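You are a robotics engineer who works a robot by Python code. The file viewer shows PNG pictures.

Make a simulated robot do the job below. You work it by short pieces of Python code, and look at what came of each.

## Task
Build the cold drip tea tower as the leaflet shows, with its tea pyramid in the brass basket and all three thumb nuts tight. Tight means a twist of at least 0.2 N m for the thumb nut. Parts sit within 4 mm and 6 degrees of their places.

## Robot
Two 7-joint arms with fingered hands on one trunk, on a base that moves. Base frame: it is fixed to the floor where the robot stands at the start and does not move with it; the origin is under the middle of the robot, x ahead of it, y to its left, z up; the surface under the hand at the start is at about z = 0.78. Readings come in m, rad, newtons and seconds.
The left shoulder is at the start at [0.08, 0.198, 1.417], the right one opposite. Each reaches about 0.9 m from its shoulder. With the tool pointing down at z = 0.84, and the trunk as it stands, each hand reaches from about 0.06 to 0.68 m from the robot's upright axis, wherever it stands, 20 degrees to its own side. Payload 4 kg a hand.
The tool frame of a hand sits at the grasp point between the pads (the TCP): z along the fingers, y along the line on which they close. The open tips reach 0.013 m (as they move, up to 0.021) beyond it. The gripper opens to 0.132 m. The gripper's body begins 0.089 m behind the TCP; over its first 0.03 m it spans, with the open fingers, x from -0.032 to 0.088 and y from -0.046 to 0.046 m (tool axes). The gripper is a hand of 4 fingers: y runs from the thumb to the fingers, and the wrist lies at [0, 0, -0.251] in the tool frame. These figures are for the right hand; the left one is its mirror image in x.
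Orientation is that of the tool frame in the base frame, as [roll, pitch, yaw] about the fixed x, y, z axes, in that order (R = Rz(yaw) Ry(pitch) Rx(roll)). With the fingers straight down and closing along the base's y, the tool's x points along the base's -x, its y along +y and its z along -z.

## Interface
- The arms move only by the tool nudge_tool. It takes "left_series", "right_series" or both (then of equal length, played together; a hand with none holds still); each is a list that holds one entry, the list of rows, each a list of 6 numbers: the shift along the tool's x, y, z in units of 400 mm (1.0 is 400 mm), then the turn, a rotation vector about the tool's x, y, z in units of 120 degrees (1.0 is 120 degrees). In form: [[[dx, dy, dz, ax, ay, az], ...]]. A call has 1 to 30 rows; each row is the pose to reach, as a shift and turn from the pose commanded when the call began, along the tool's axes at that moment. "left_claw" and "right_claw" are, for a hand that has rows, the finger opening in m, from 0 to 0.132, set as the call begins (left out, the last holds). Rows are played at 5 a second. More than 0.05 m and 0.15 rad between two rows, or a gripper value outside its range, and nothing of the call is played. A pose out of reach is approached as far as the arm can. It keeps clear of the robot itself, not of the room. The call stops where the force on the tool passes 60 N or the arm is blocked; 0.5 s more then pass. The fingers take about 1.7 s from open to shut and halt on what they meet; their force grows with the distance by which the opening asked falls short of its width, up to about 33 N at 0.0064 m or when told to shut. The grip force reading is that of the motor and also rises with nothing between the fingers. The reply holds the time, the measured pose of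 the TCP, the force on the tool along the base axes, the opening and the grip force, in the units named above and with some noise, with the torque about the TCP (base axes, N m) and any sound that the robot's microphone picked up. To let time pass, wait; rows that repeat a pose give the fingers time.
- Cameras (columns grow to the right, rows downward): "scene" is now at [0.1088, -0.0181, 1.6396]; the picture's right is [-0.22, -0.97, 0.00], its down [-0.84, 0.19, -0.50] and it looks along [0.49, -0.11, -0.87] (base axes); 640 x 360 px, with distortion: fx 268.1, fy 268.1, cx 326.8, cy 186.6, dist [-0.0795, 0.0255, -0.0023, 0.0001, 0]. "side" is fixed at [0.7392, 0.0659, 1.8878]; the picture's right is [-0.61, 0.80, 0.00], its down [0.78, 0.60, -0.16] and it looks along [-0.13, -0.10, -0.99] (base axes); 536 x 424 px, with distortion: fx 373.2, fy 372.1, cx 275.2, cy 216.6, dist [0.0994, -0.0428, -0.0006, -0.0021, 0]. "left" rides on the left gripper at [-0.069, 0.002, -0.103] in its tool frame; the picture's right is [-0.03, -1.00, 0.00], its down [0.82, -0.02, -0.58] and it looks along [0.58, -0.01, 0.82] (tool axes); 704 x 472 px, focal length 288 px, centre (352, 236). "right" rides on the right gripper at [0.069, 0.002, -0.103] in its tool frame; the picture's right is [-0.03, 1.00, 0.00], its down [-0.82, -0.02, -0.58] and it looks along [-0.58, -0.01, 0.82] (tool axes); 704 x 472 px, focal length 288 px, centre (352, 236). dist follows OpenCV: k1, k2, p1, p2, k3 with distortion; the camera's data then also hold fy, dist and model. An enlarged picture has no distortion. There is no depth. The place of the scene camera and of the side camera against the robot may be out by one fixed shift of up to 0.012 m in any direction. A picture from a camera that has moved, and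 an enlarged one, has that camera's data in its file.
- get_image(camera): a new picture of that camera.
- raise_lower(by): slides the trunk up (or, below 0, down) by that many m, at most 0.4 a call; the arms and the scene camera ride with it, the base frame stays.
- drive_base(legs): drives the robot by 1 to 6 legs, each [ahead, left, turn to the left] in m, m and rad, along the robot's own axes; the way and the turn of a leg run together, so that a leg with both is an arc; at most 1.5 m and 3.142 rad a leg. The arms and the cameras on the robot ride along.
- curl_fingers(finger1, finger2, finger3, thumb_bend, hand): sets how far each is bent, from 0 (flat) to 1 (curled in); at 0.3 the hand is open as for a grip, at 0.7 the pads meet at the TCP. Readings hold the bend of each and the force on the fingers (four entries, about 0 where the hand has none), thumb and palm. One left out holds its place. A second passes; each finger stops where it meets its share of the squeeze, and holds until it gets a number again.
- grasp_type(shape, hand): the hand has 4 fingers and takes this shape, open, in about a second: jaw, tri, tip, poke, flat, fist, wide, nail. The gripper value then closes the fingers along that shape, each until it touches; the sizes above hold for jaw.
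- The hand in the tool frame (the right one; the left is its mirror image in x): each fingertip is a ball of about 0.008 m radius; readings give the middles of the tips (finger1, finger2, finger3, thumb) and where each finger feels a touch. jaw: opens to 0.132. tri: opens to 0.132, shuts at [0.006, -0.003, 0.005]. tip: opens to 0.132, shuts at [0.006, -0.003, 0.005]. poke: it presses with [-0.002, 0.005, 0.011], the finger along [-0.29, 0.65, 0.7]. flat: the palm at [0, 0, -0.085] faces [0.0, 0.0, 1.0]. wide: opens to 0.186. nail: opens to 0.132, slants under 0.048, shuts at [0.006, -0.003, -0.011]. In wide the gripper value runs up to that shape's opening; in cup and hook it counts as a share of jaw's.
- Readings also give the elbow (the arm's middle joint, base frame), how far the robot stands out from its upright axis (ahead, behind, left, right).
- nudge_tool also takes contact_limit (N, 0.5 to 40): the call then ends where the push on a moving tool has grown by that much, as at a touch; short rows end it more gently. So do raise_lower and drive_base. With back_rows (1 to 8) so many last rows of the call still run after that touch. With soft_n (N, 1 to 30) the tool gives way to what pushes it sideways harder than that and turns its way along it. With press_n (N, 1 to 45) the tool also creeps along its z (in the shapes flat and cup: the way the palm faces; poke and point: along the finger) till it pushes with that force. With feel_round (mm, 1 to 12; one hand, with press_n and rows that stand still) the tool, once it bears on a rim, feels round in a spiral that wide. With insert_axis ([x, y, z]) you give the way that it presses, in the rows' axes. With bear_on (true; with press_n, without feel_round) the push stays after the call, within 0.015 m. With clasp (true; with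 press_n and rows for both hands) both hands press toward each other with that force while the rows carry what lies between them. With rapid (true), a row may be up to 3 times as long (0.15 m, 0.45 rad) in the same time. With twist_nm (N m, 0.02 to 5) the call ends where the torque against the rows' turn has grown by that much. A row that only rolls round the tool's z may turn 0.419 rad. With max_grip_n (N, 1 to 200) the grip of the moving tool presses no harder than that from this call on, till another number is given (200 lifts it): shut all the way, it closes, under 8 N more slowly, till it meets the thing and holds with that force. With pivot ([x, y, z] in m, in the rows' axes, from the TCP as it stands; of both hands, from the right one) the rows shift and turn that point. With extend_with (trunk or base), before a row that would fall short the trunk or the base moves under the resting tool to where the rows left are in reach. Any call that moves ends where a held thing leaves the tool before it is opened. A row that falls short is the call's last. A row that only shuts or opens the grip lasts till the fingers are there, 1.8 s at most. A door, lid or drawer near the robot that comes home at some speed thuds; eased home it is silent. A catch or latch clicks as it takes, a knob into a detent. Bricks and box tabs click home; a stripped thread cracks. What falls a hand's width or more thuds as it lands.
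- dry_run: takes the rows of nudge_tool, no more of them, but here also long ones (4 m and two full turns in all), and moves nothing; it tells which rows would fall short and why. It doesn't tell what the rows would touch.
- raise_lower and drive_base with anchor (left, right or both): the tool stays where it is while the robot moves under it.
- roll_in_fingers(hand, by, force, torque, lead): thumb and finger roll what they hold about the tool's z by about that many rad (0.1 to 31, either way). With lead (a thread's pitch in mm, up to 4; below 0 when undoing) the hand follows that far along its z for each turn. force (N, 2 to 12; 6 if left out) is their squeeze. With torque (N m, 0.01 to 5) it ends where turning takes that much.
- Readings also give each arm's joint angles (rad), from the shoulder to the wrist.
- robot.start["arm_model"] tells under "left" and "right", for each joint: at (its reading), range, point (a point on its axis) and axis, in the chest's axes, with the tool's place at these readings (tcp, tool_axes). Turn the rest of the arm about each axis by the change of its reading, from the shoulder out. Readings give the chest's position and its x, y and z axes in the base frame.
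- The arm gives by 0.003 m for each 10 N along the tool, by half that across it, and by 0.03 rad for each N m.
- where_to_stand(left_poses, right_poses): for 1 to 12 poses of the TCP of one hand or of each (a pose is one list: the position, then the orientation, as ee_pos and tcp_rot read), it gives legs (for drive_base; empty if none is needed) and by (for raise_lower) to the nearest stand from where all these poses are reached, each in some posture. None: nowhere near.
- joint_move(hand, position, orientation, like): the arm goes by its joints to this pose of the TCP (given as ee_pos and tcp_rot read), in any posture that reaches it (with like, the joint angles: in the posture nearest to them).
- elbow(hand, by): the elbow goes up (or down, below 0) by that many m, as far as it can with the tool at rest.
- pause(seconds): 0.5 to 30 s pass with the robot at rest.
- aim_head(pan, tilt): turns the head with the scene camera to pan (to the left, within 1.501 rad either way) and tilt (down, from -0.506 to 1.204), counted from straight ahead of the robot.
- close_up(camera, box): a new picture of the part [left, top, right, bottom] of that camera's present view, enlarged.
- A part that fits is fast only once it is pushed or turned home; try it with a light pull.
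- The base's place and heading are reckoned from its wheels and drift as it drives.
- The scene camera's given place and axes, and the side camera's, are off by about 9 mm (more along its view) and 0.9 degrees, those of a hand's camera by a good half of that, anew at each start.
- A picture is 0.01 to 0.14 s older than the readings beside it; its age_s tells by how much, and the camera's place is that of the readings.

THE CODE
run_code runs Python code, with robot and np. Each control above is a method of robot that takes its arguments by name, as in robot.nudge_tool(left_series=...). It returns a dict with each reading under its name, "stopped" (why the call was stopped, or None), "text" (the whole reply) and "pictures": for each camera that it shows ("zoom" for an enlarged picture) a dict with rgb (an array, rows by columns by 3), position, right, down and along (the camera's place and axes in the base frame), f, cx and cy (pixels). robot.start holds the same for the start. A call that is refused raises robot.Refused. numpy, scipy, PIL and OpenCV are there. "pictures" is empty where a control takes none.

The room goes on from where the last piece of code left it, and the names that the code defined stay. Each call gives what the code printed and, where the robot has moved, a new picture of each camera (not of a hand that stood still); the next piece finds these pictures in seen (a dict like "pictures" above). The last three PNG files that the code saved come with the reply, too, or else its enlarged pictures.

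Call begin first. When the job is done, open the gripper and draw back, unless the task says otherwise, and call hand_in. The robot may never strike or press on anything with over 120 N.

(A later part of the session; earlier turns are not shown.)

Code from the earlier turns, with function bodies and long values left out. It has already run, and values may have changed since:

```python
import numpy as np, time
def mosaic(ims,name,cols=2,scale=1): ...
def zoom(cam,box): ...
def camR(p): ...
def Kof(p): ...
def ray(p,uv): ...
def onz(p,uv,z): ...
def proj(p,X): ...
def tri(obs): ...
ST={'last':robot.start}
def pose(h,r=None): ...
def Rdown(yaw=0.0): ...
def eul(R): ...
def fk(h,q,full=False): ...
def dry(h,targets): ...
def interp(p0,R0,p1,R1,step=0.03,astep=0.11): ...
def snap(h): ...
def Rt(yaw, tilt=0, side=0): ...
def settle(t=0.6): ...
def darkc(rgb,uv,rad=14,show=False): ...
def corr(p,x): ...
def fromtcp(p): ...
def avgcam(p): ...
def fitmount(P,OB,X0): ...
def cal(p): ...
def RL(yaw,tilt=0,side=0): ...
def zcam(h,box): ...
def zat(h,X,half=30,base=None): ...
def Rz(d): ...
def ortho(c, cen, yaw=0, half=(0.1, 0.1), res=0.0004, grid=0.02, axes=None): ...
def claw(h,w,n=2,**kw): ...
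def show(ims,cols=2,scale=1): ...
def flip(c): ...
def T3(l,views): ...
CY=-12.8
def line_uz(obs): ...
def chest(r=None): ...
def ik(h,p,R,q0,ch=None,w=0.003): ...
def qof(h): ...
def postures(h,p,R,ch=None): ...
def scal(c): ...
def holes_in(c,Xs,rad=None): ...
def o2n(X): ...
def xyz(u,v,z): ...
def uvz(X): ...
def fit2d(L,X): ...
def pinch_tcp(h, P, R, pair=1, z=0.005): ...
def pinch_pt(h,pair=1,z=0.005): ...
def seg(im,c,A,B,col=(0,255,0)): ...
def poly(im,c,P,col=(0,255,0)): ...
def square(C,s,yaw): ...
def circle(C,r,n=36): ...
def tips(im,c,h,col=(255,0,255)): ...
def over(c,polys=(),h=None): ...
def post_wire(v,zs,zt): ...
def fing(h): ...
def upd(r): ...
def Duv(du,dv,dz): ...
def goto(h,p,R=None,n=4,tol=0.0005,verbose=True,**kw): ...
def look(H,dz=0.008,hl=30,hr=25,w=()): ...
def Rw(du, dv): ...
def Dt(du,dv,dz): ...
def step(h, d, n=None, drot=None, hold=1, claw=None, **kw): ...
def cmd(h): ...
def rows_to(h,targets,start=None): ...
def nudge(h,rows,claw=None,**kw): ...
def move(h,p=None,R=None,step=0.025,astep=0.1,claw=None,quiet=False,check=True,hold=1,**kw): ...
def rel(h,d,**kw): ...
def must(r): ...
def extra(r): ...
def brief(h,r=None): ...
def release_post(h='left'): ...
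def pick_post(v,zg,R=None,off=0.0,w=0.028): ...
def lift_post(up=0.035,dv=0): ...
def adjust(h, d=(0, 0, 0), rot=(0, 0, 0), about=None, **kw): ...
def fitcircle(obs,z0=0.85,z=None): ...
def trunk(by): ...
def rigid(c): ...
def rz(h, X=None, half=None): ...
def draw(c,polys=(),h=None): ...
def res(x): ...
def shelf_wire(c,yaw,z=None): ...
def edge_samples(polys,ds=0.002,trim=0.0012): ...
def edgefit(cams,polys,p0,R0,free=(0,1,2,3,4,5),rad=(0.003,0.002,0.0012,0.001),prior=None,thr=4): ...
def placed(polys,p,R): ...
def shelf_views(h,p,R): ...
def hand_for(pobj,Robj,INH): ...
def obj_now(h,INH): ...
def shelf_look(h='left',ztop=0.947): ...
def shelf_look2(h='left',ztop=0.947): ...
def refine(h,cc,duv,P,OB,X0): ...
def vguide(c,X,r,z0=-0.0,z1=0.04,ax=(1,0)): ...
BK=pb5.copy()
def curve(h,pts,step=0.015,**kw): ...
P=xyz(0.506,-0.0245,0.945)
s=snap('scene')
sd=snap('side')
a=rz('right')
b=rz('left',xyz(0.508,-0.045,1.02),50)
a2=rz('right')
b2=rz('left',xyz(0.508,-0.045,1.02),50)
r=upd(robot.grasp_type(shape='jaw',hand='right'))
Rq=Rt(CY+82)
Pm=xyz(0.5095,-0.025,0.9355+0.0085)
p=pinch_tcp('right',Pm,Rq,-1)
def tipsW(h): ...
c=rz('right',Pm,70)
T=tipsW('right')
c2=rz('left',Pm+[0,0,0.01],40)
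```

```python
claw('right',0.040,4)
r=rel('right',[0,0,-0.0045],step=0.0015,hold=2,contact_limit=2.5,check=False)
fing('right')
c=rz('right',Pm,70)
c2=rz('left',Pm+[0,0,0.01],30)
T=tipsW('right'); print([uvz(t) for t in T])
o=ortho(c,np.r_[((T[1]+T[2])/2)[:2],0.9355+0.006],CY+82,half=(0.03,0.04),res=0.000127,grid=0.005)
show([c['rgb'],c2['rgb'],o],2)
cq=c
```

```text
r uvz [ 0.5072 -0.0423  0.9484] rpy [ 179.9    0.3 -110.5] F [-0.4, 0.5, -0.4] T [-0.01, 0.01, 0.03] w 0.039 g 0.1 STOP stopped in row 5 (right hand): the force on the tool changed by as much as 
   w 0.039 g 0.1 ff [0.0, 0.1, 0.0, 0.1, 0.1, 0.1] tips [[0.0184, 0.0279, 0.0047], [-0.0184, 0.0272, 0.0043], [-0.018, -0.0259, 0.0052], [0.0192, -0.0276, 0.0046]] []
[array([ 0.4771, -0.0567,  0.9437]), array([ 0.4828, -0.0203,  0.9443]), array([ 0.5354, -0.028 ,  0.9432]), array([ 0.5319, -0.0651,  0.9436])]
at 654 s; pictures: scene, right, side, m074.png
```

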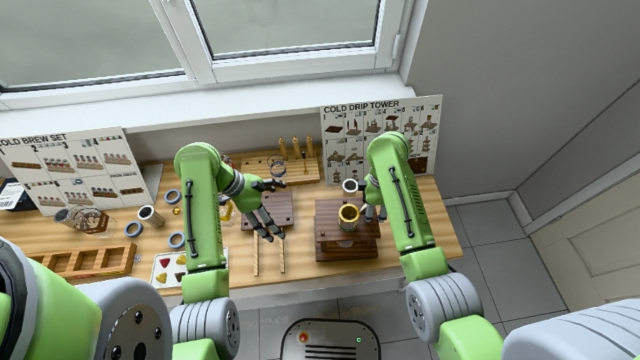

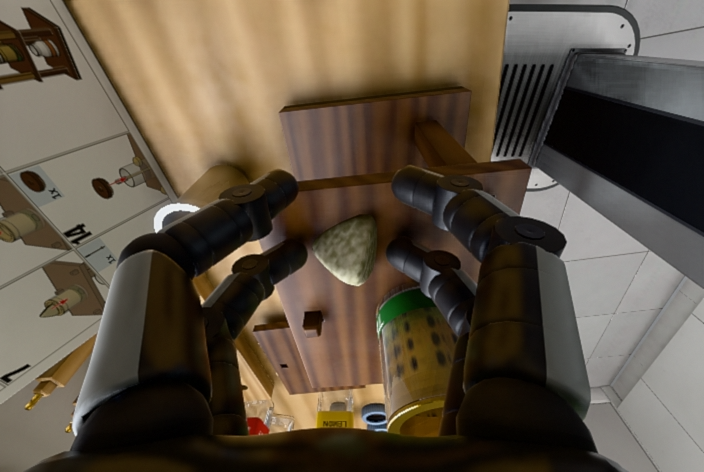

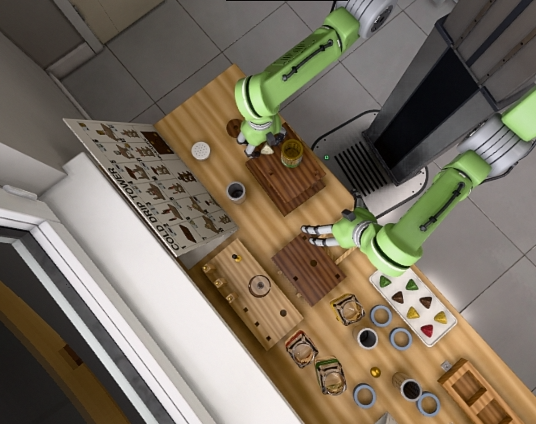

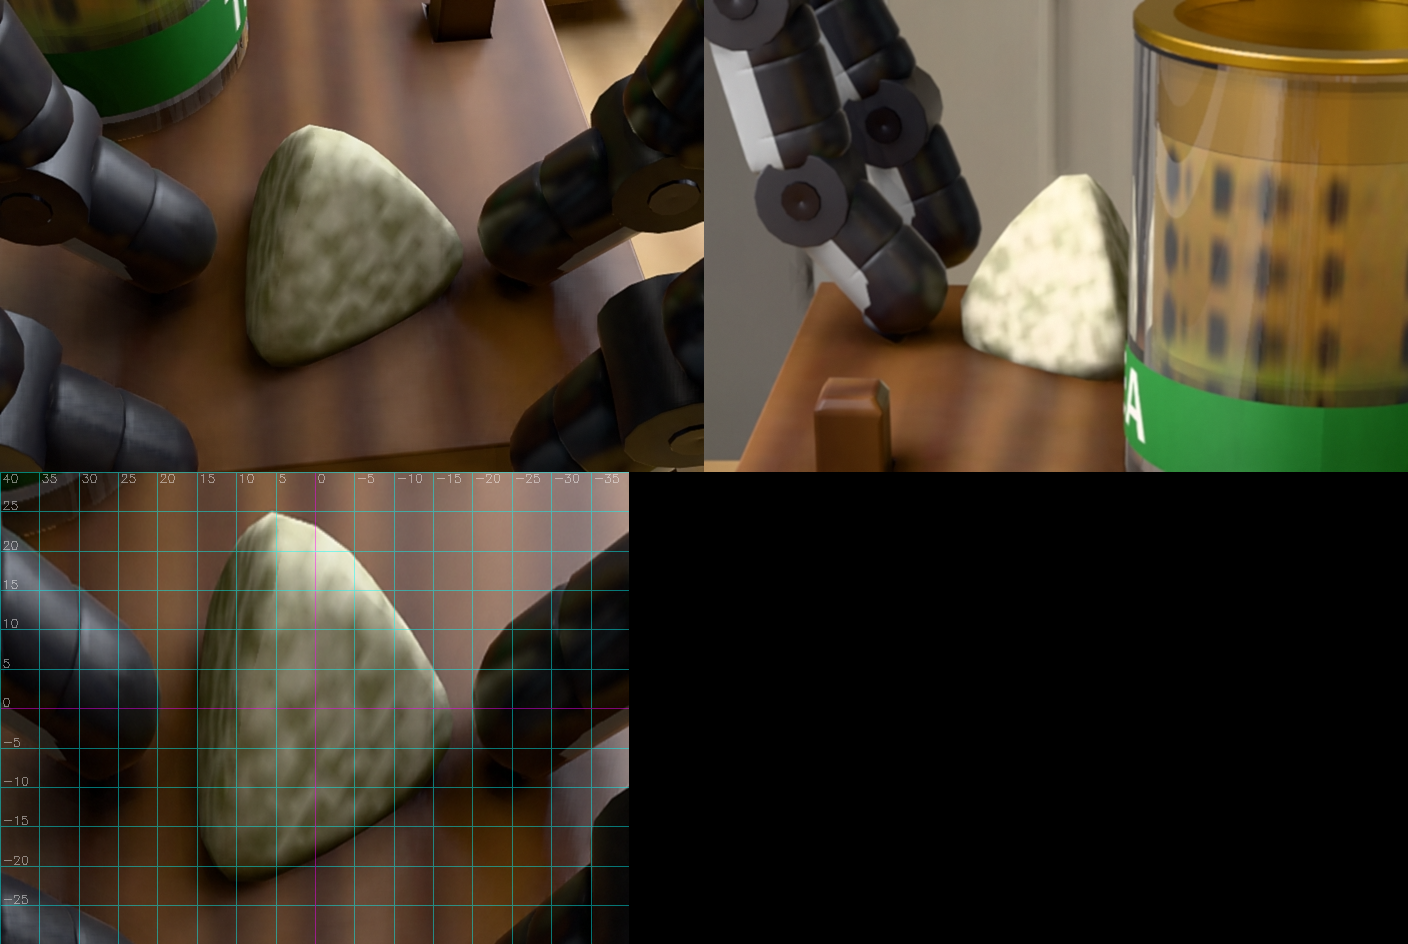

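```python
p0,R0=cmd('right')
move('right',p0+Duv(0,0.0006,0.0003),R0,check=False,hold=1)
r=claw('right',0.0,1,max_grip_n=1); fing('right'); print(r['time_s'])
r=claw('right',None,3); fing('right'); print(r['time_s'])
ims=[]
ims+= [rz('right',Pm,60)['rgb'], rz('left',Pm+[0,0,0.012],25)['rgb']]
r=rel('right',[0,0,0.005],step=0.003,hold=1,check=False); fing('right'); print(r['time_s'])
ims+= [rz('right',Pm,60)['rgb'], rz('left',Pm+[0,0,0.012],25)['rgb']]
r=settle(4); fing('right'); print(r['time_s'])
ims+= [rz('right',Pm,60)['rgb'], rz('left',Pm+[0,0,0.012],25)['rgb']]
r=rel('right',[0,0,-0.0045],step=0.003,hold=1,check=False); fing('right'); print(r['time_s'])
claw('right',0.040,3)
ims+= [rz('right',Pm,60)['rgb'], rz('left',Pm+[0,0,0.012],25)['rgb']]
show(ims[:4],2); show(ims[4:],2)
```

```text
r uvz [ 0.5071 -0.0423  0.9485] rpy [ 179.9    0.3 -110.5] F [0.3, 0.3, 0.1] T [-0.03, -0.02, 0.0] w 0.0394 g 0.1 
   w 0.0064 g 1.1 ff [0.0, 0.8, 0.8, 0.0, 0.1, 0.0] tips [[0.018, 0.008, 0.006], [-0.0182, 0.0216, 0.0055], [-0.018, -0.0207, 0.0047], [0.018, -0.0059, 0.0046]] [('right_touch', [None, [-0.0171, 0.0147, 0.007], [-0.0164, -0.0143, 0.0059], None])]
656.1
   w 0.0052 g 0.8 ff [0.0, 0.8, 0.6, 0.1, 0.0, 0.0] tips [[0.018, 0.008, 0.006], [-0.0182, 0.0216, 0.0055], [-0.018, -0.0207, 0.0047], [0.0184, -0.0055, 0.0066]] [('right_touch', [None, [-0.0175, 0.0146, 0.0065], [-0.0169, -0.014, 0.0064], None])]
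657.0
r uvz [ 0.5073 -0.0426  0.9523] rpy [ 179.9    0.3 -110.5] F [0.0, -1.0, 0.0] T [0.02, 0.0, -0.04] w 0.0052 g 1.0 STOP stopped in row 3 (right hand): the held thing left the tool; the commanded 
   w 0.0052 g 1.0 ff [0.0, 0.6, 0.6, 0.0, 0.0, 0.1] tips [[0.018, 0.008, 0.006], [-0.0182, 0.0216, 0.0055], [-0.018, -0.0207, 0.0047], [0.0184, -0.0055, 0.0066]] [('right_touch', [None, [-0.0185, 0.0149, 0.0068], [-0.0172, -0.0144, 0.007], None])]
657.8
   w 0.0052 g 0.7 ff [0.1, 0.6, 0.6, 0.1, 0.0, 0.1] tips [[0.018, 0.008, 0.006], [-0.0182, 0.0216, 0.0055], [-0.018, -0.0207, 0.0047], [0.0184, -0.0055, 0.0066]] [('right_touch', [None, [-0.0179, 0.0154, 0.0068], [-0.0169, -0.0132, 0.0061], None])]
661.8
r uvz [ 0.5085 -0.0426  0.9507] rpy [ 180.     0.2 -110.5] F [-0.2, 0.3, 3.7] T [-0.05, -0.02, -0.01] w 0.0053 g 0.6 
   w 0.0053 g 0.6 ff [0.1, 1.0, 0.8, 0.1, 0.0, 0.1] tips [[0.018, 0.008, 0.006], [-0.0182, 0.0216, 0.0055], [-0.018, -0.0207, 0.0047], [0.0184, -0.0055, 0.0066]] [('right_touch', [None, [-0.0183, 0.0153, 0.006], [-0.0173, -0.0135, 0.0062], None])]
662.9
at 665 s; pictures: scene, side, m075.png, m076.png
```

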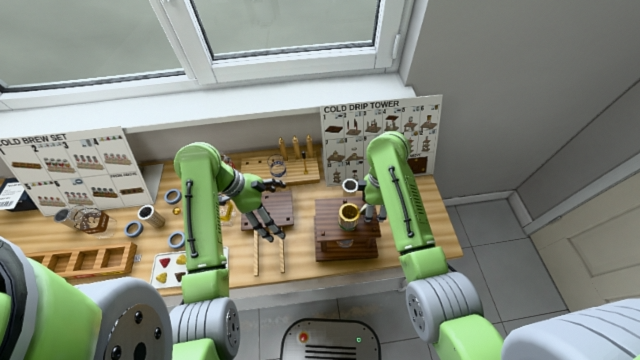

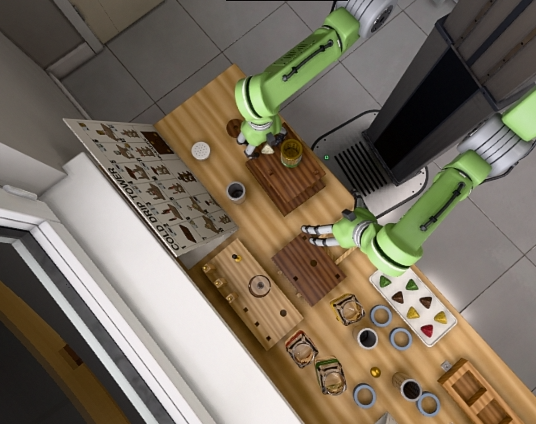

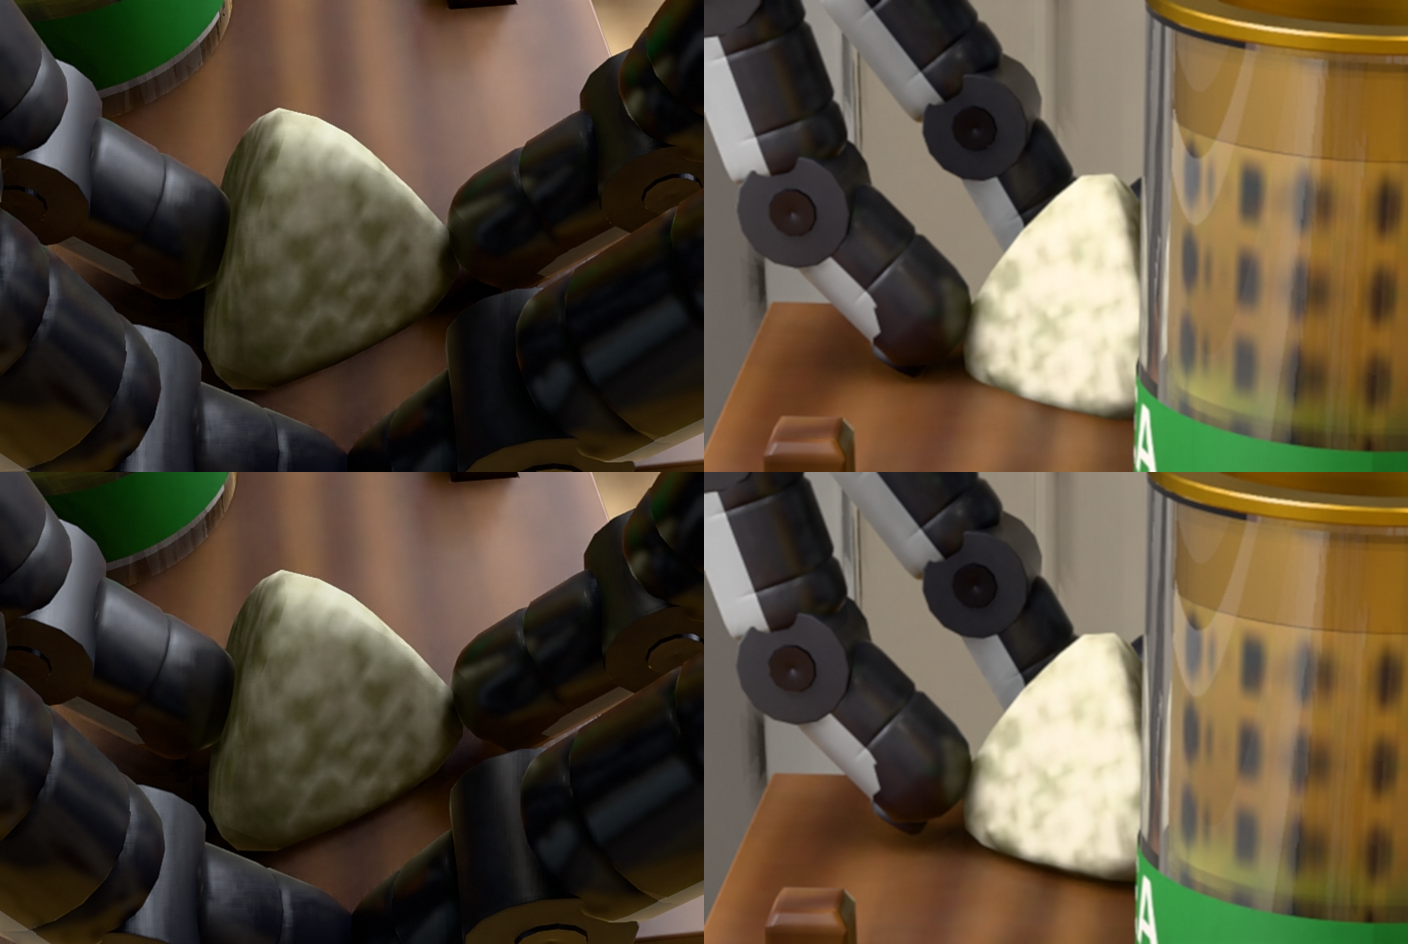

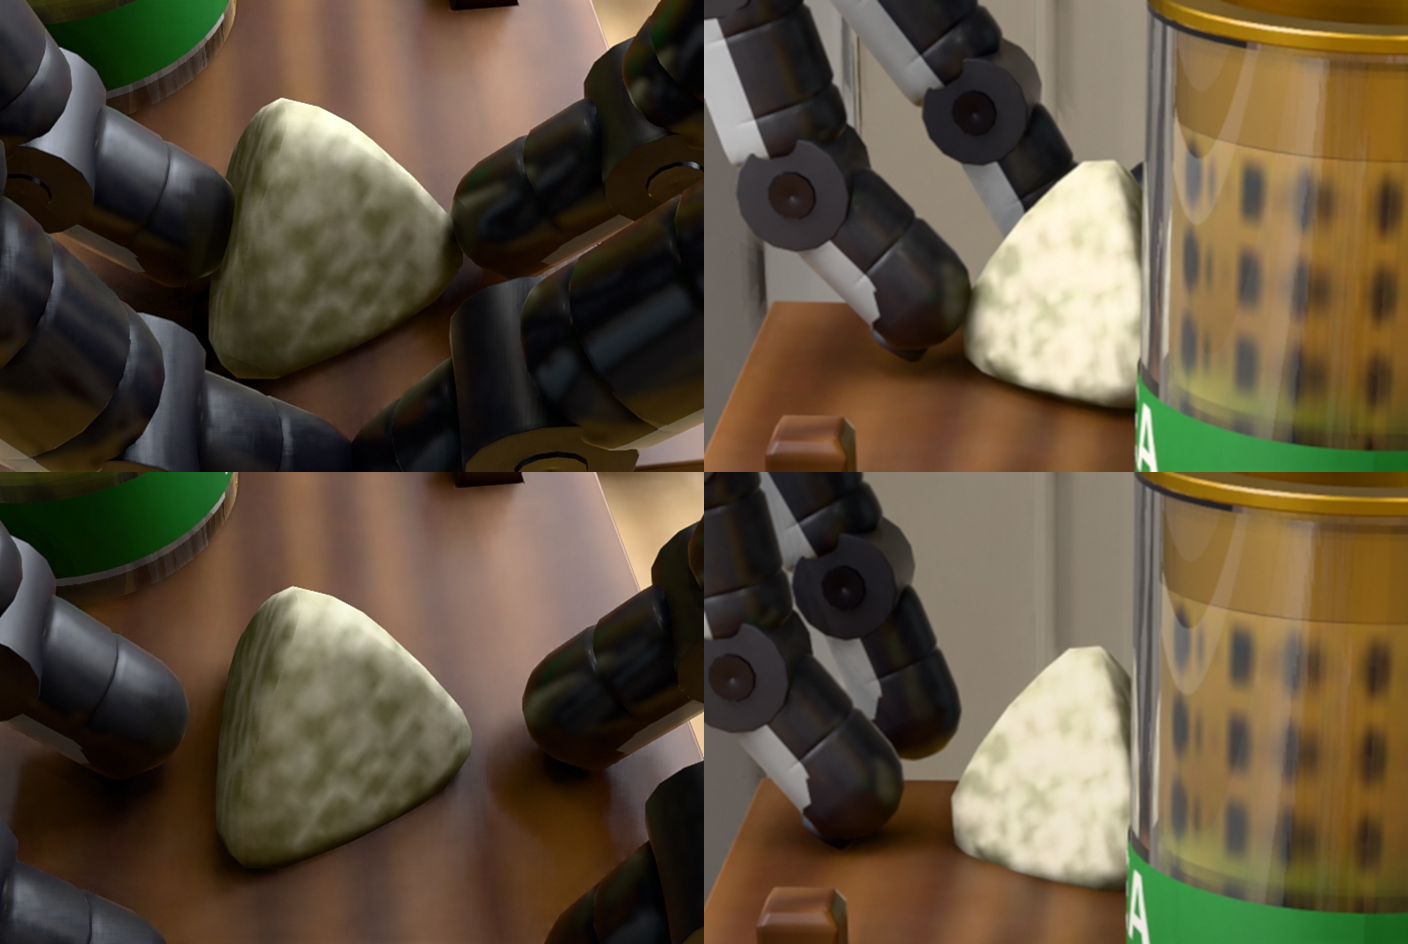

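```python
brief('right')
p0,R0=cmd('right')
ax=Rz(CY-8)[:,0]
Pt=np.r_[(BK+0.0038*ax)[:2],1.0053+0.0085+0.006]
pt=pinch_tcp('right',Pt,R0,-1); print(uvz(pt))
print(dry('right',[(p0+[0,0,0.04],R0),(np.r_[p0[:2],1.032],R0),(np.r_[pt[:2],1.032],R0),(pt,R0)]))
rel('right',[0,0,0.002],check=False)
claw('right',0.040,2)
r=rel('right',[0,0,-0.005],step=0.001,hold=1,contact_limit=2.5,check=False)
c=rz('right',Pm,70)
T=tipsW('right')
o=ortho(c,np.r_[((T[1]+T[2])/2)[:2],0.9355+0.006],CY+82,half=(0.03,0.04),res=0.000127,grid=0.005)
show([c['rgb'],o],2)
```

```text
r uvz [ 0.5081 -0.0426  0.9506] rpy [ 179.9    0.3 -110.6] F [-0.6, 0.7, 3.2] T [0.0, 0.11, -0.03] w 0.0408 g 0.0 
[0.476  0.0153 1.0247]
every row is in reach
r uvz [ 0.5081 -0.0429  0.951 ] rpy [ 179.9    0.3 -110.6] F [0.5, -0.3, 0.3] T [-0.02, -0.01, -0.02] w 0.0398 g 0.1 
r uvz [ 0.5087 -0.0424  0.951 ] rpy [ 179.9    0.3 -110.5] F [0.8, -0.6, -0.2] T [0.01, -0.05, 0.02] w 0.0404 g 0.1 STOP stopped in row 3 (right hand): the force on the tool changed by as much as
at 667 s; pictures: scene, side, m077.png
```

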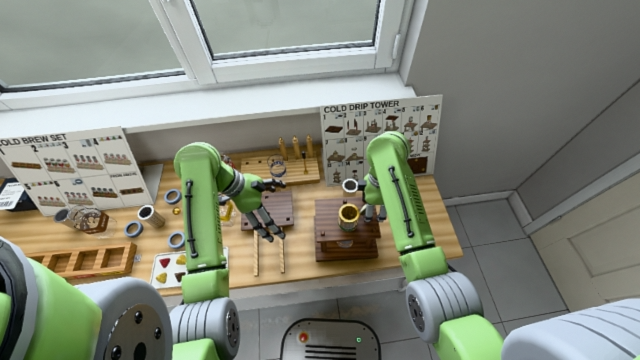

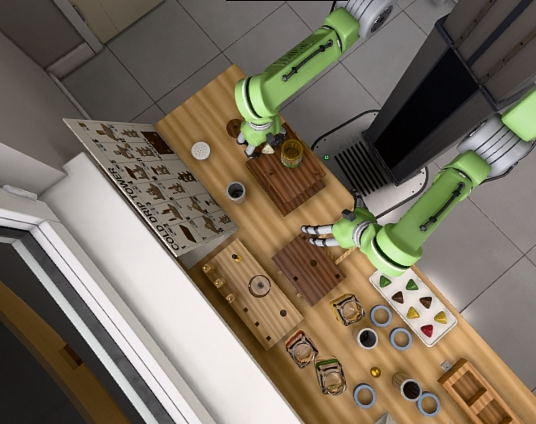

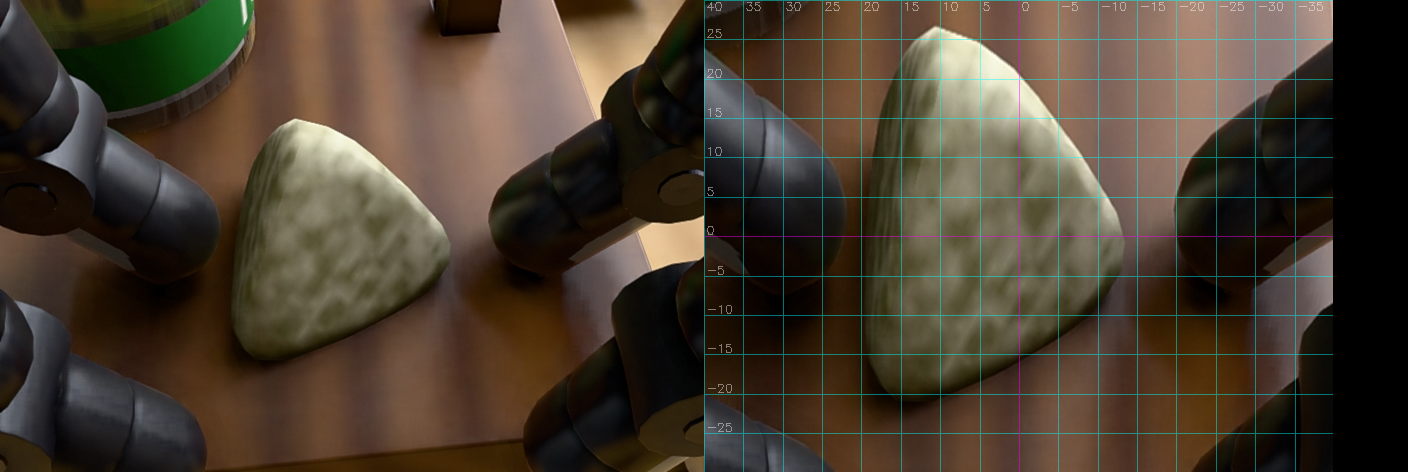

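```python
def held():
    t=ST['last'].get('right_touch'); return bool(t and t[1] is not None and t[2] is not None)
p0,R0=cmd('right')
move('right',p0-0.0017*ax+[0,0,0.0002],R0,check=False,hold=1)
r=claw('right',0.0,1,max_grip_n=1); fing('right')
p0,R0=cmd('right'); zs=p0[2]   # TCP height with the nails on the shelf
T=tipsW('right'); mid=(T[1]+T[2])/2
dxy=(BK+0.0038*ax-mid)[:2]
up=1.0053-0.9355
goal=[p0+[0,0,0.004],np.r_[p0[:2],zs+up+0.010],np.r_[p0[:2]+dxy,zs+up+0.010],np.r_[p0[:2]+dxy,zs+up+0.005]]
ok=held()
for g,st in zip(goal,[0.003,0.016,0.014,0.004]):
    for k in range(3):
        if not ok: break
        r=move('right',g,R0,step=st,check=False,hold=0); ok=held()
        if not r['stopped']: break
fing('right'); print(ok,ST['last']['time_s'])
c=rz('right',BK,80); c2=rz('left',BK+[0,0,0.012],45)
show([c['rgb'],c2['rgb']],2)
```

```text
r uvz [ 0.5066 -0.0415  0.9501] rpy [ 179.9    0.3 -110.5] F [-0.3, 0.1, -0.1] T [0.02, 0.02, 0.01] w 0.0404 g 0.0 
   w 0.0063 g 0.7 ff [0.1, 0.6, 0.5, 0.0, 0.1, 0.0] tips [[0.0182, 0.0087, 0.0052], [-0.0185, 0.0203, 0.0045], [-0.0179, -0.0213, 0.0051], [0.018, -0.0054, 0.006]] [('right_touch', [None, [-0.0174, 0.0158, 0.0075], [-0.0152, -0.0139, 0.0067], None])]
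r uvz [ 0.5058 -0.0412  0.9542] rpy [ 179.9    0.3 -110.6] F [-0.4, -0.7, 0.2] T [0.0, 0.02, -0.01] w 0.006 g 1.7 
   w 0.006 g 1.7 ff [0.0, 0.1, 0.0, 0.1, 0.0, 0.1] tips [[0.0182, 0.0087, 0.0052], [-0.0178, 0.0196, 0.0052], [-0.0172, -0.0193, 0.0045], [0.0176, -0.0065, 0.0053]] []
False 673.6
at 674 s; pictures: scene, right, side, m078.png
```

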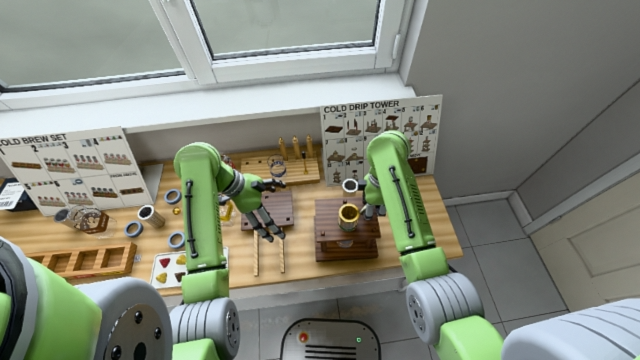

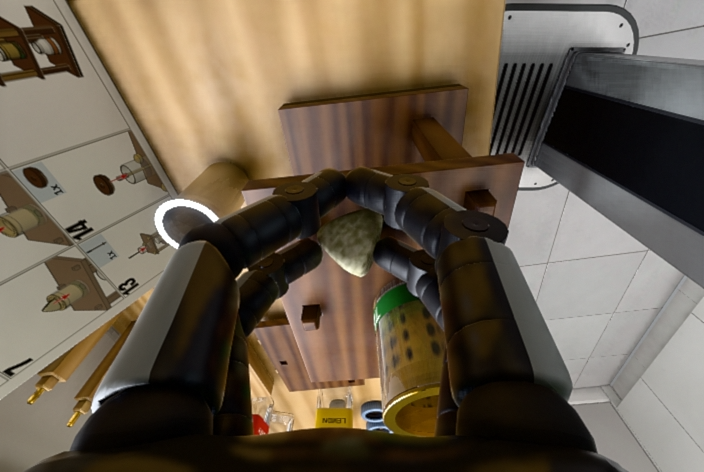

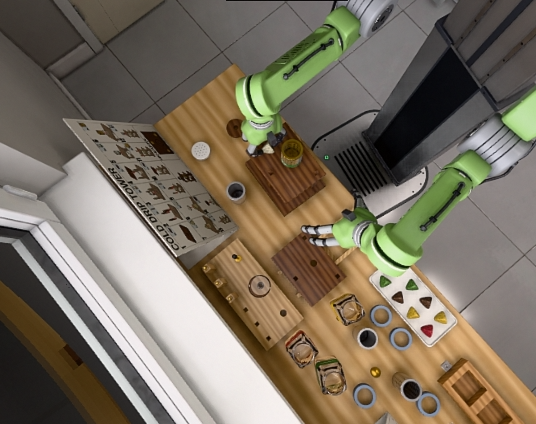

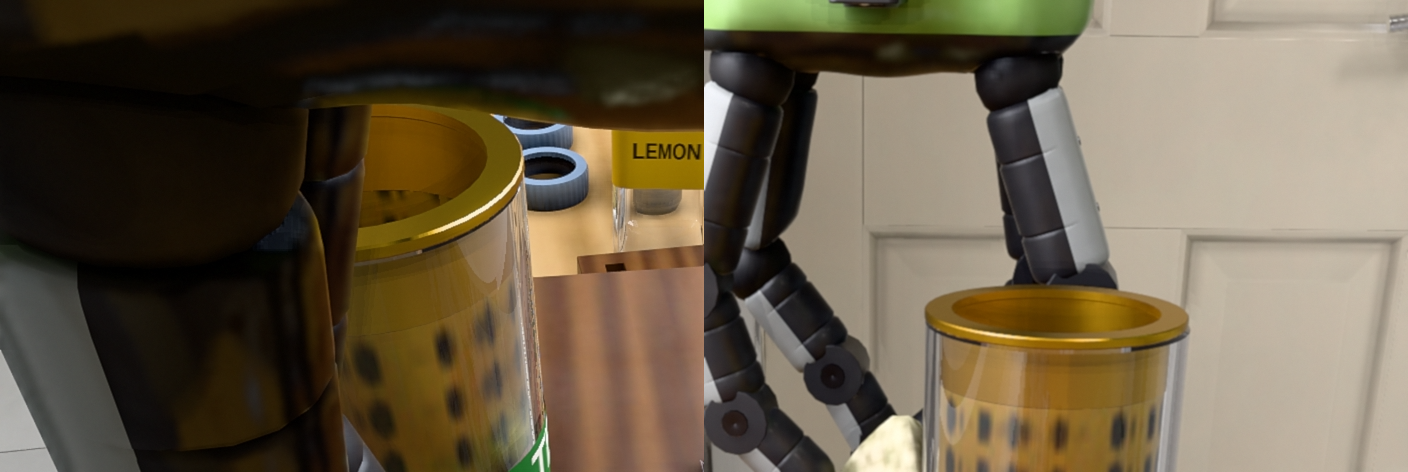

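```python
c0=rz('right',Pm,70); l0=rz('left',Pm+[0,0,0.012],25)
claw('right',0.042,3)
c=rz('right',Pm,70); l1=rz('left',Pm+[0,0,0.012],25)
T=tipsW('right')
o=ortho(c,np.r_[((T[1]+T[2])/2)[:2],0.9355+0.006],CY+82,half=(0.03,0.04),res=0.000127,grid=0.005)
show([c0['rgb'],l0['rgb'],c['rgb'],l1['rgb'],o],2); brief('right')
```

```text
r uvz [ 0.5057 -0.0411  0.9541] rpy [ 179.9    0.3 -110.5] F [0.4, 0.2, 0.1] T [0.0, -0.03, 0.0] w 0.0421 g 0.1
at 675 s; pictures: scene, right, side, m079.png
```

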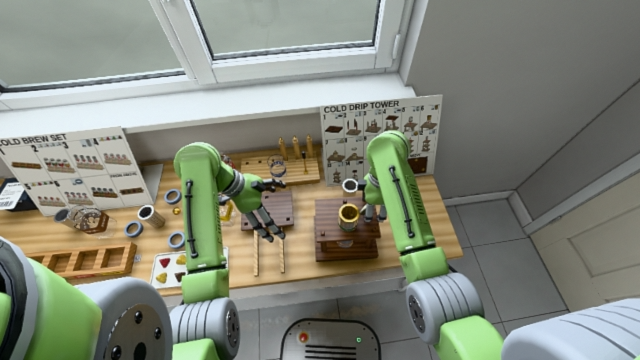

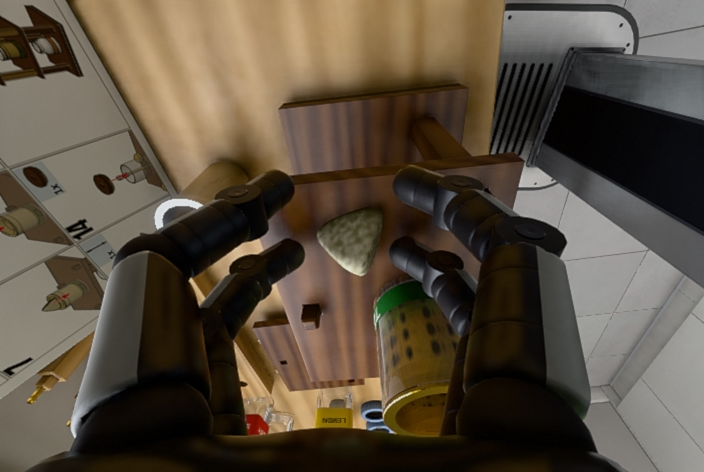

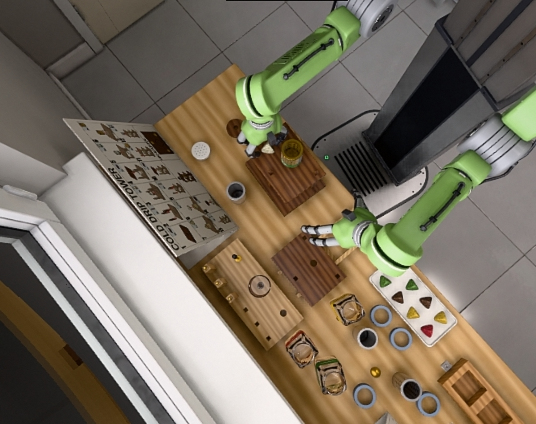

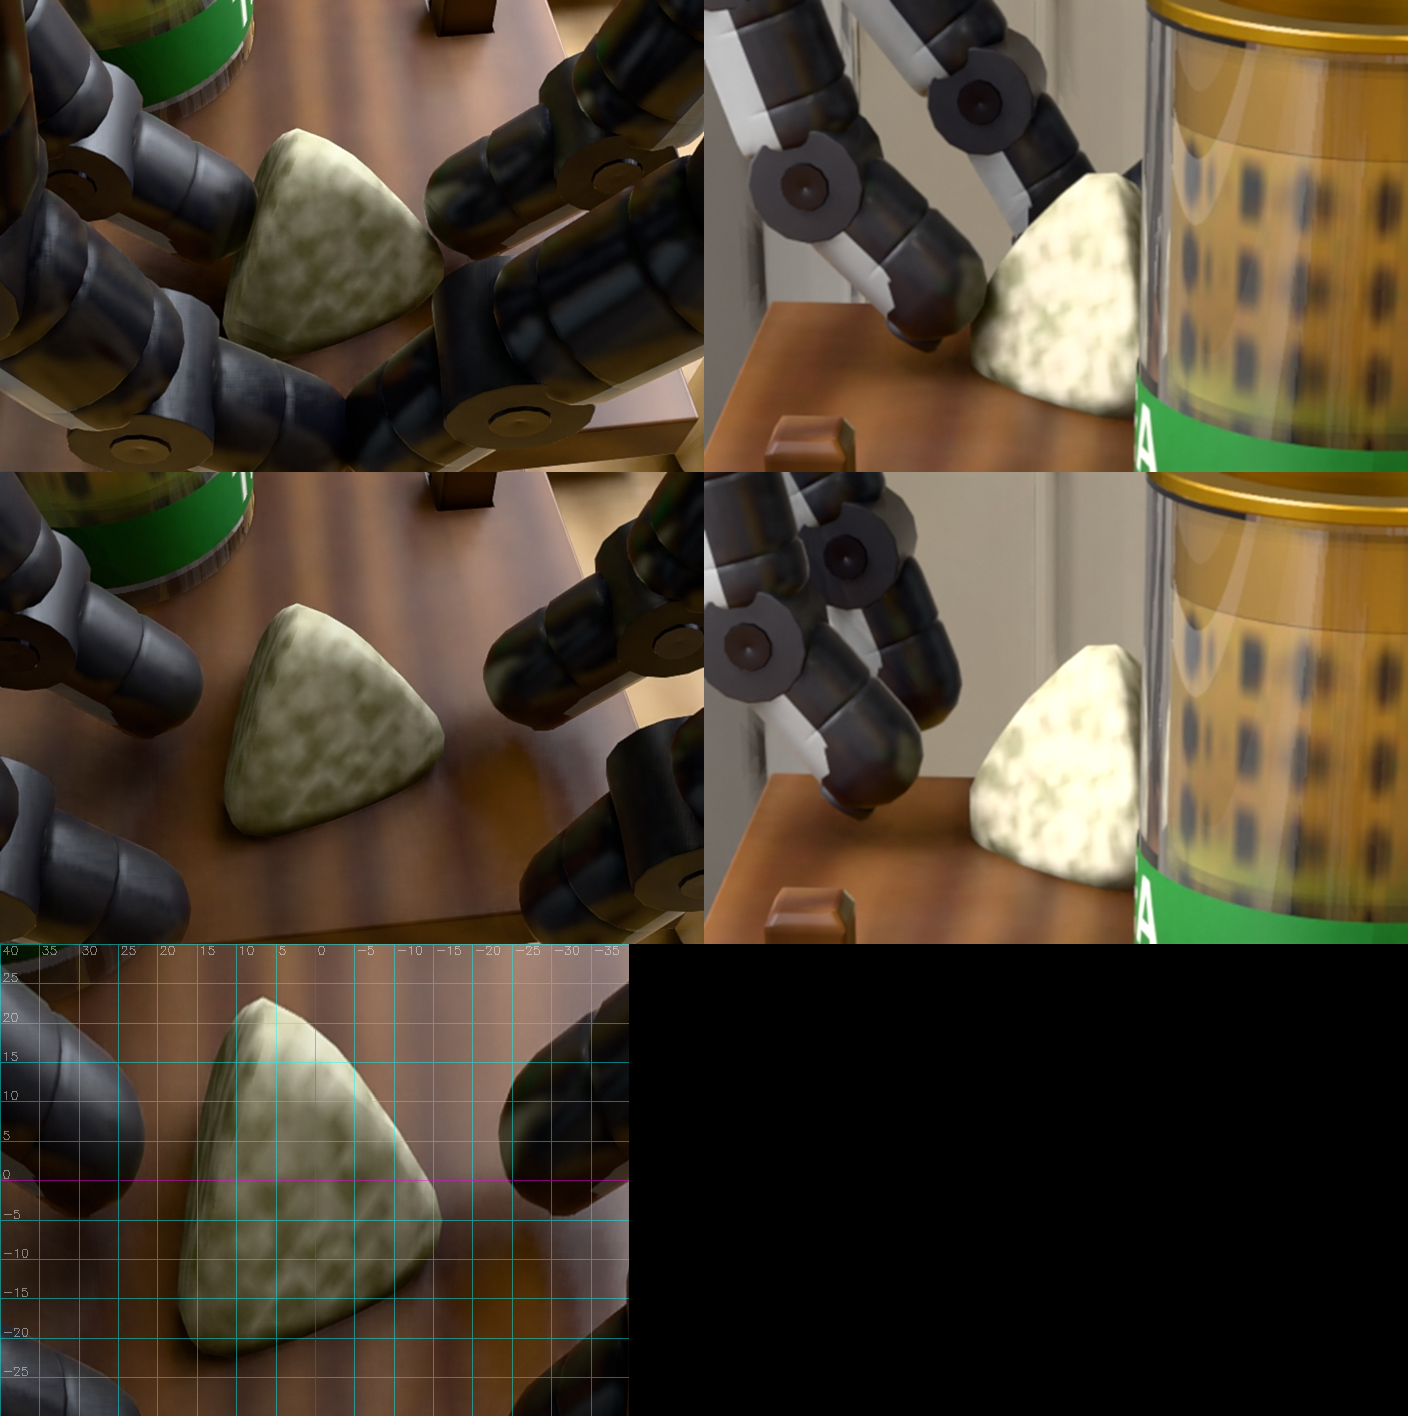

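```python
T=tipsW('right'); mid=(T[1]+T[2])/2
p0,R0=cmd('right'); mid=p0+R0@np.array([-0.018,0,0.005])
hd=CY+82
Pm=mid+Rz(hd)@np.array([-0.0021,-0.0002,0]); hd=CY+73; Rq=Rt(hd)
p=pinch_tcp('right',Pm,Rq,-1)
must(move('right',p,Rq,step=0.004,astep=0.05,hold=2))
r=rel('right',[0,0,-0.007],step=0.001,hold=1,contact_limit=2.5,check=False)
def pyr_look():
    p0,R0=cmd('right'); mid=p0+R0@np.array([-0.018,0,0.005])
    c=rz('right',mid,70)
    o=ortho(c,mid-[0,0,0.002],hd,half=(0.03,0.04),res=0.000127,grid=0.005)
    return [c['rgb'],o]
show(pyr_look(),2)
```

```text
r uvz [ 0.5036 -0.0442  0.9551] rpy [-180.    -0.1 -119.9] F [0.2, -0.1, 0.0] T [0.0, -0.02, 0.01] w 0.0421 g 0.1 
r uvz [ 0.501  -0.0414  0.948 ] rpy [-180.    -0.2 -119.8] F [0.1, 0.7, 0.4] T [0.03, 0.0, -0.03] w 0.0422 g 0.2 STOP stopped in row 7 (right hand): the force on the tool changed by as much as
at 678 s; pictures: scene, right, side, m080.png
```

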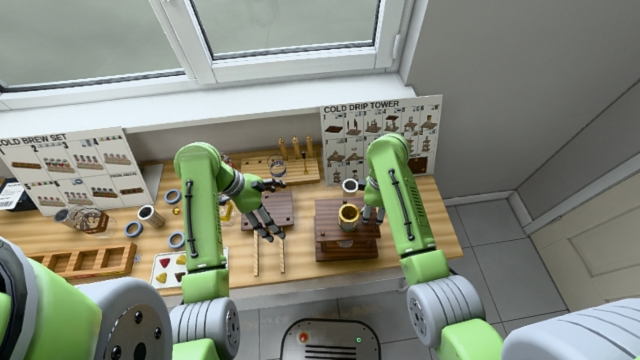

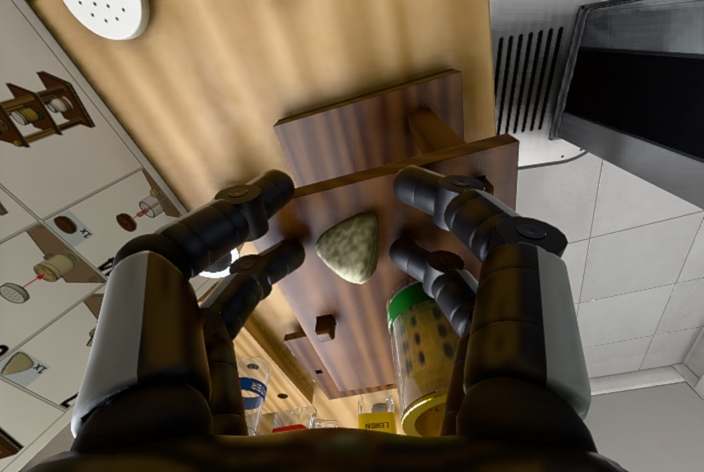

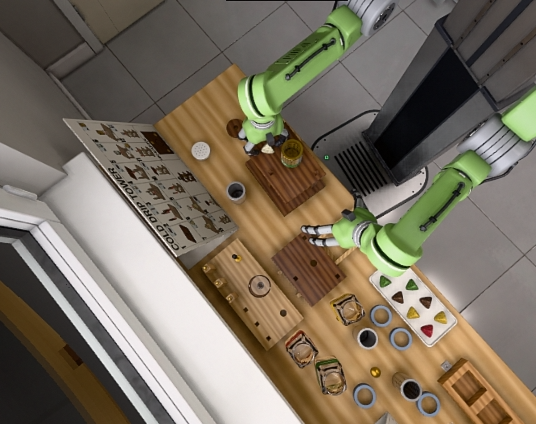

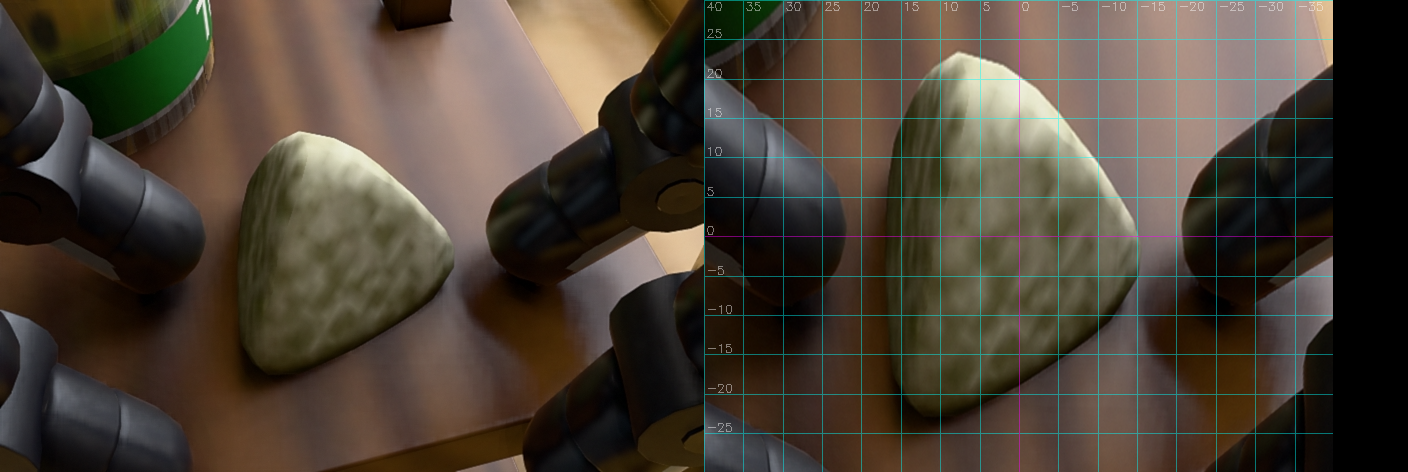

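```python
rel('right',Rz(hd)@np.array([-0.0024,0.0007,0.0002]),check=False,hold=2)
ims=pyr_look()
def touch_mean(n=4):
    A=[]
    for k in range(n):
        r=settle(0.5); t=r.get('right_touch')
        if t and t[1] is not None and t[2] is not None: A.append(t[1]+t[2]+r['right_finger forces'][1:3])
    print(len(A),(np.mean(A,0)*[1000]*1).round(1) if A else None)
r=claw('right',0.0,1,max_grip_n=1); fing('right')
touch_mean(3)
ims+=pyr_look()
show(ims,2)
```

```text
r uvz [ 0.5017 -0.0454  0.9501] rpy [-180.    -0.2 -119.8] F [-0.4, -0.6, 0.1] T [-0.02, -0.02, 0.01] w 0.0422 g 0.0 
   w 0.004 g 1.1 ff [0.0, 0.2, 0.2, 0.0, 0.0, 0.0] tips [[0.0175, 0.0072, 0.0049], [-0.0187, 0.0156, 0.0044], [-0.0181, -0.0163, 0.0051], [0.019, -0.0067, 0.0054]] []
0 None
at 684 s; pictures: scene, right, side, m081.png
```

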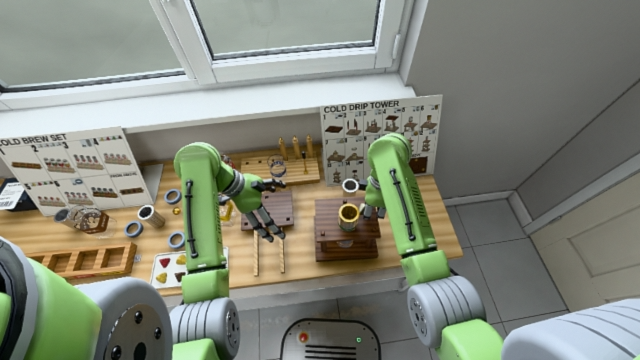

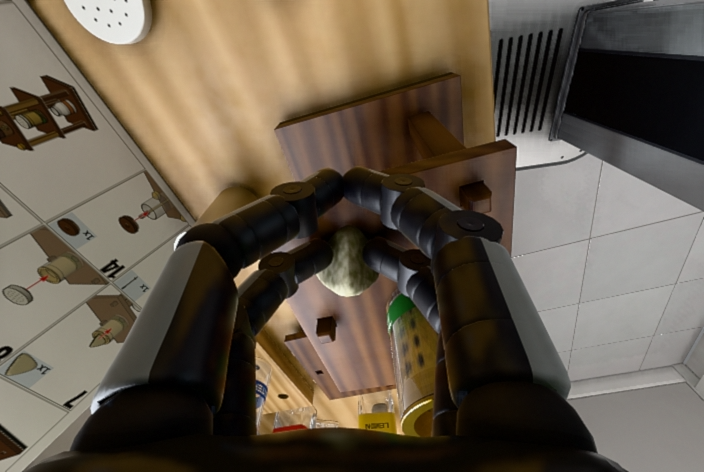

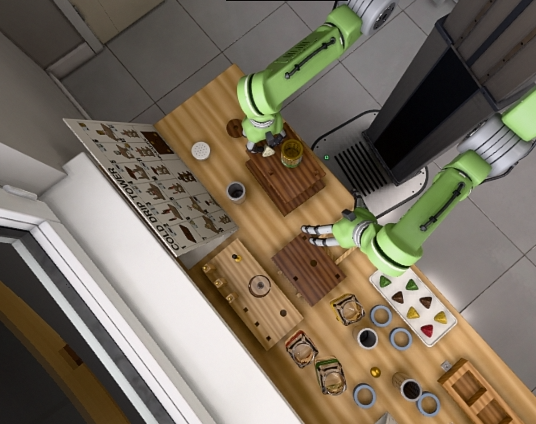

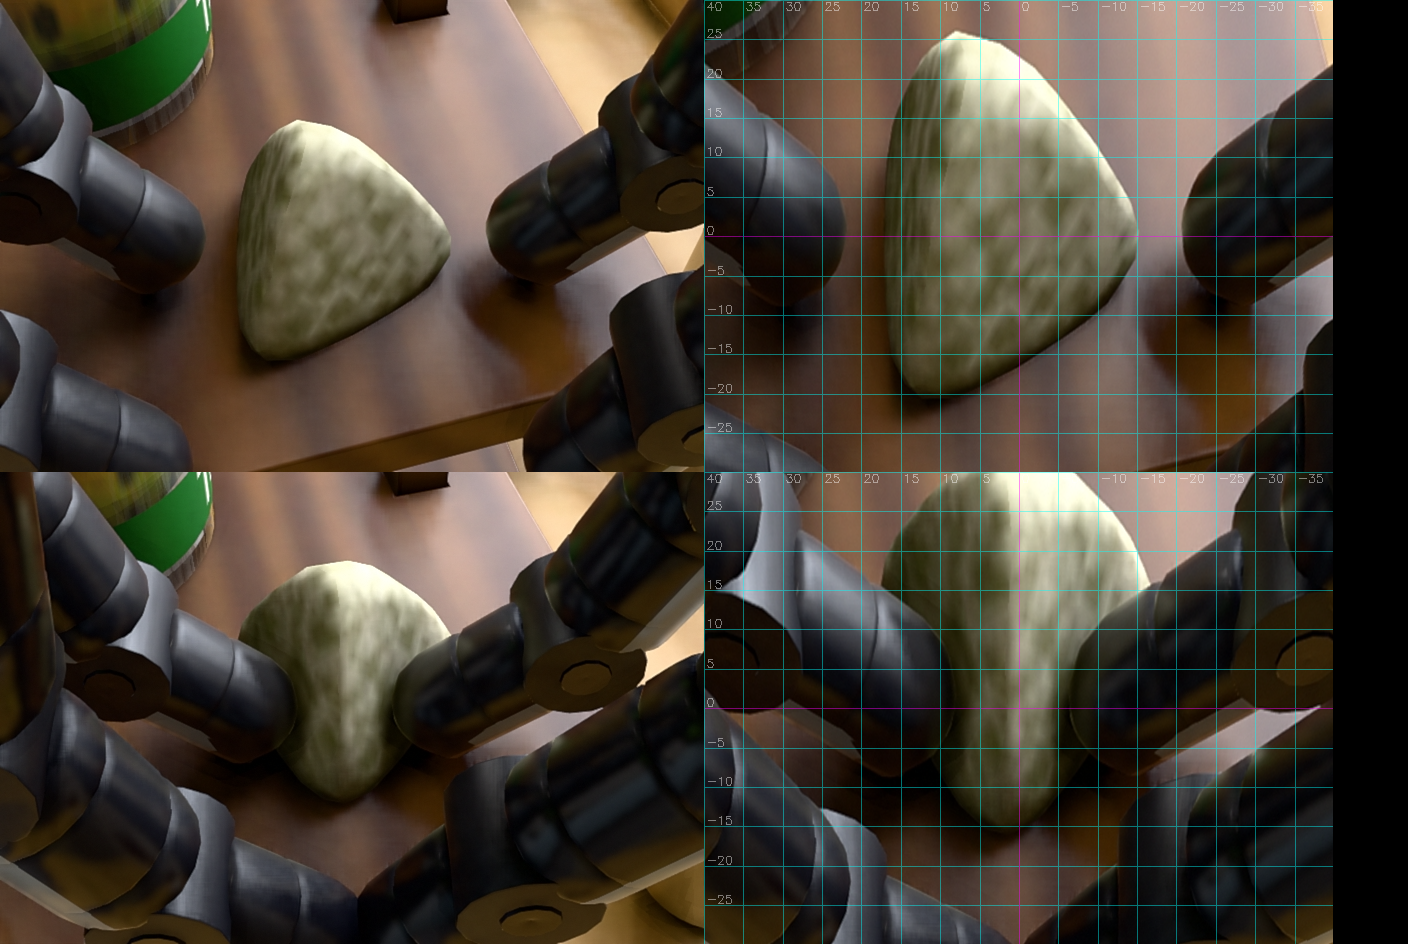

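```python
claw('right',0.045,3)
p0,R0=cmd('right'); mid0=p0+R0@np.array([-0.018,0,0.005])
c=rz('right',mid0+Rz(hd)@np.array([0.007,0,0]),70)
o=ortho(c,mid0-[0,0,0.003],hd,half=(0.04,0.04),res=0.00017,grid=0.005)
l=rz('left',mid0+[0,0,0.012],30)
must(rel('right',[0,0,0.045],step=0.01))
show([c['rgb'],o,l['rgb']],2)
print(ST['last']['right_joint angles'],[j['range'] for j in robot.start['arm_model']['right']['joints']] if 'joints' in robot.start['arm_model']['right'] else robot.start['arm_model']['right'].keys())
cen=mid0+Rz(hd)@np.array([0.007,0,0]); print(uvz(cen))
p1,_=cmd('right')
for H in (133,-47):
    W=[(np.r_[cen[:2],1.03],Rt(CY+h_)) for h_ in np.linspace(73,H,7)]+[(np.r_[cen[:2],0.949],Rt(CY+H)),(np.r_[BK[:2],1.03],Rt(CY+H))]
    print(H,dry('right',W))
```

```text
r uvz [ 0.5005 -0.0459  0.9958] rpy [-179.9   -0.2 -119.8] F [0.0, 0.3, -0.5] T [0.01, -0.02, 0.0] w 0.0443 g 0.1 
[-0.232, -0.401, 1.326, 0.93, 0.874, -2.353, -1.902] dict_keys(['at', 'range', 'point', 'axis', 'slides', 'tcp', 'tool_axes'])
[ 0.507  -0.0196  0.9431]
133 every row is in reach
-47 every row is in reach
at 687 s; pictures: scene, right, side, m082.png
```

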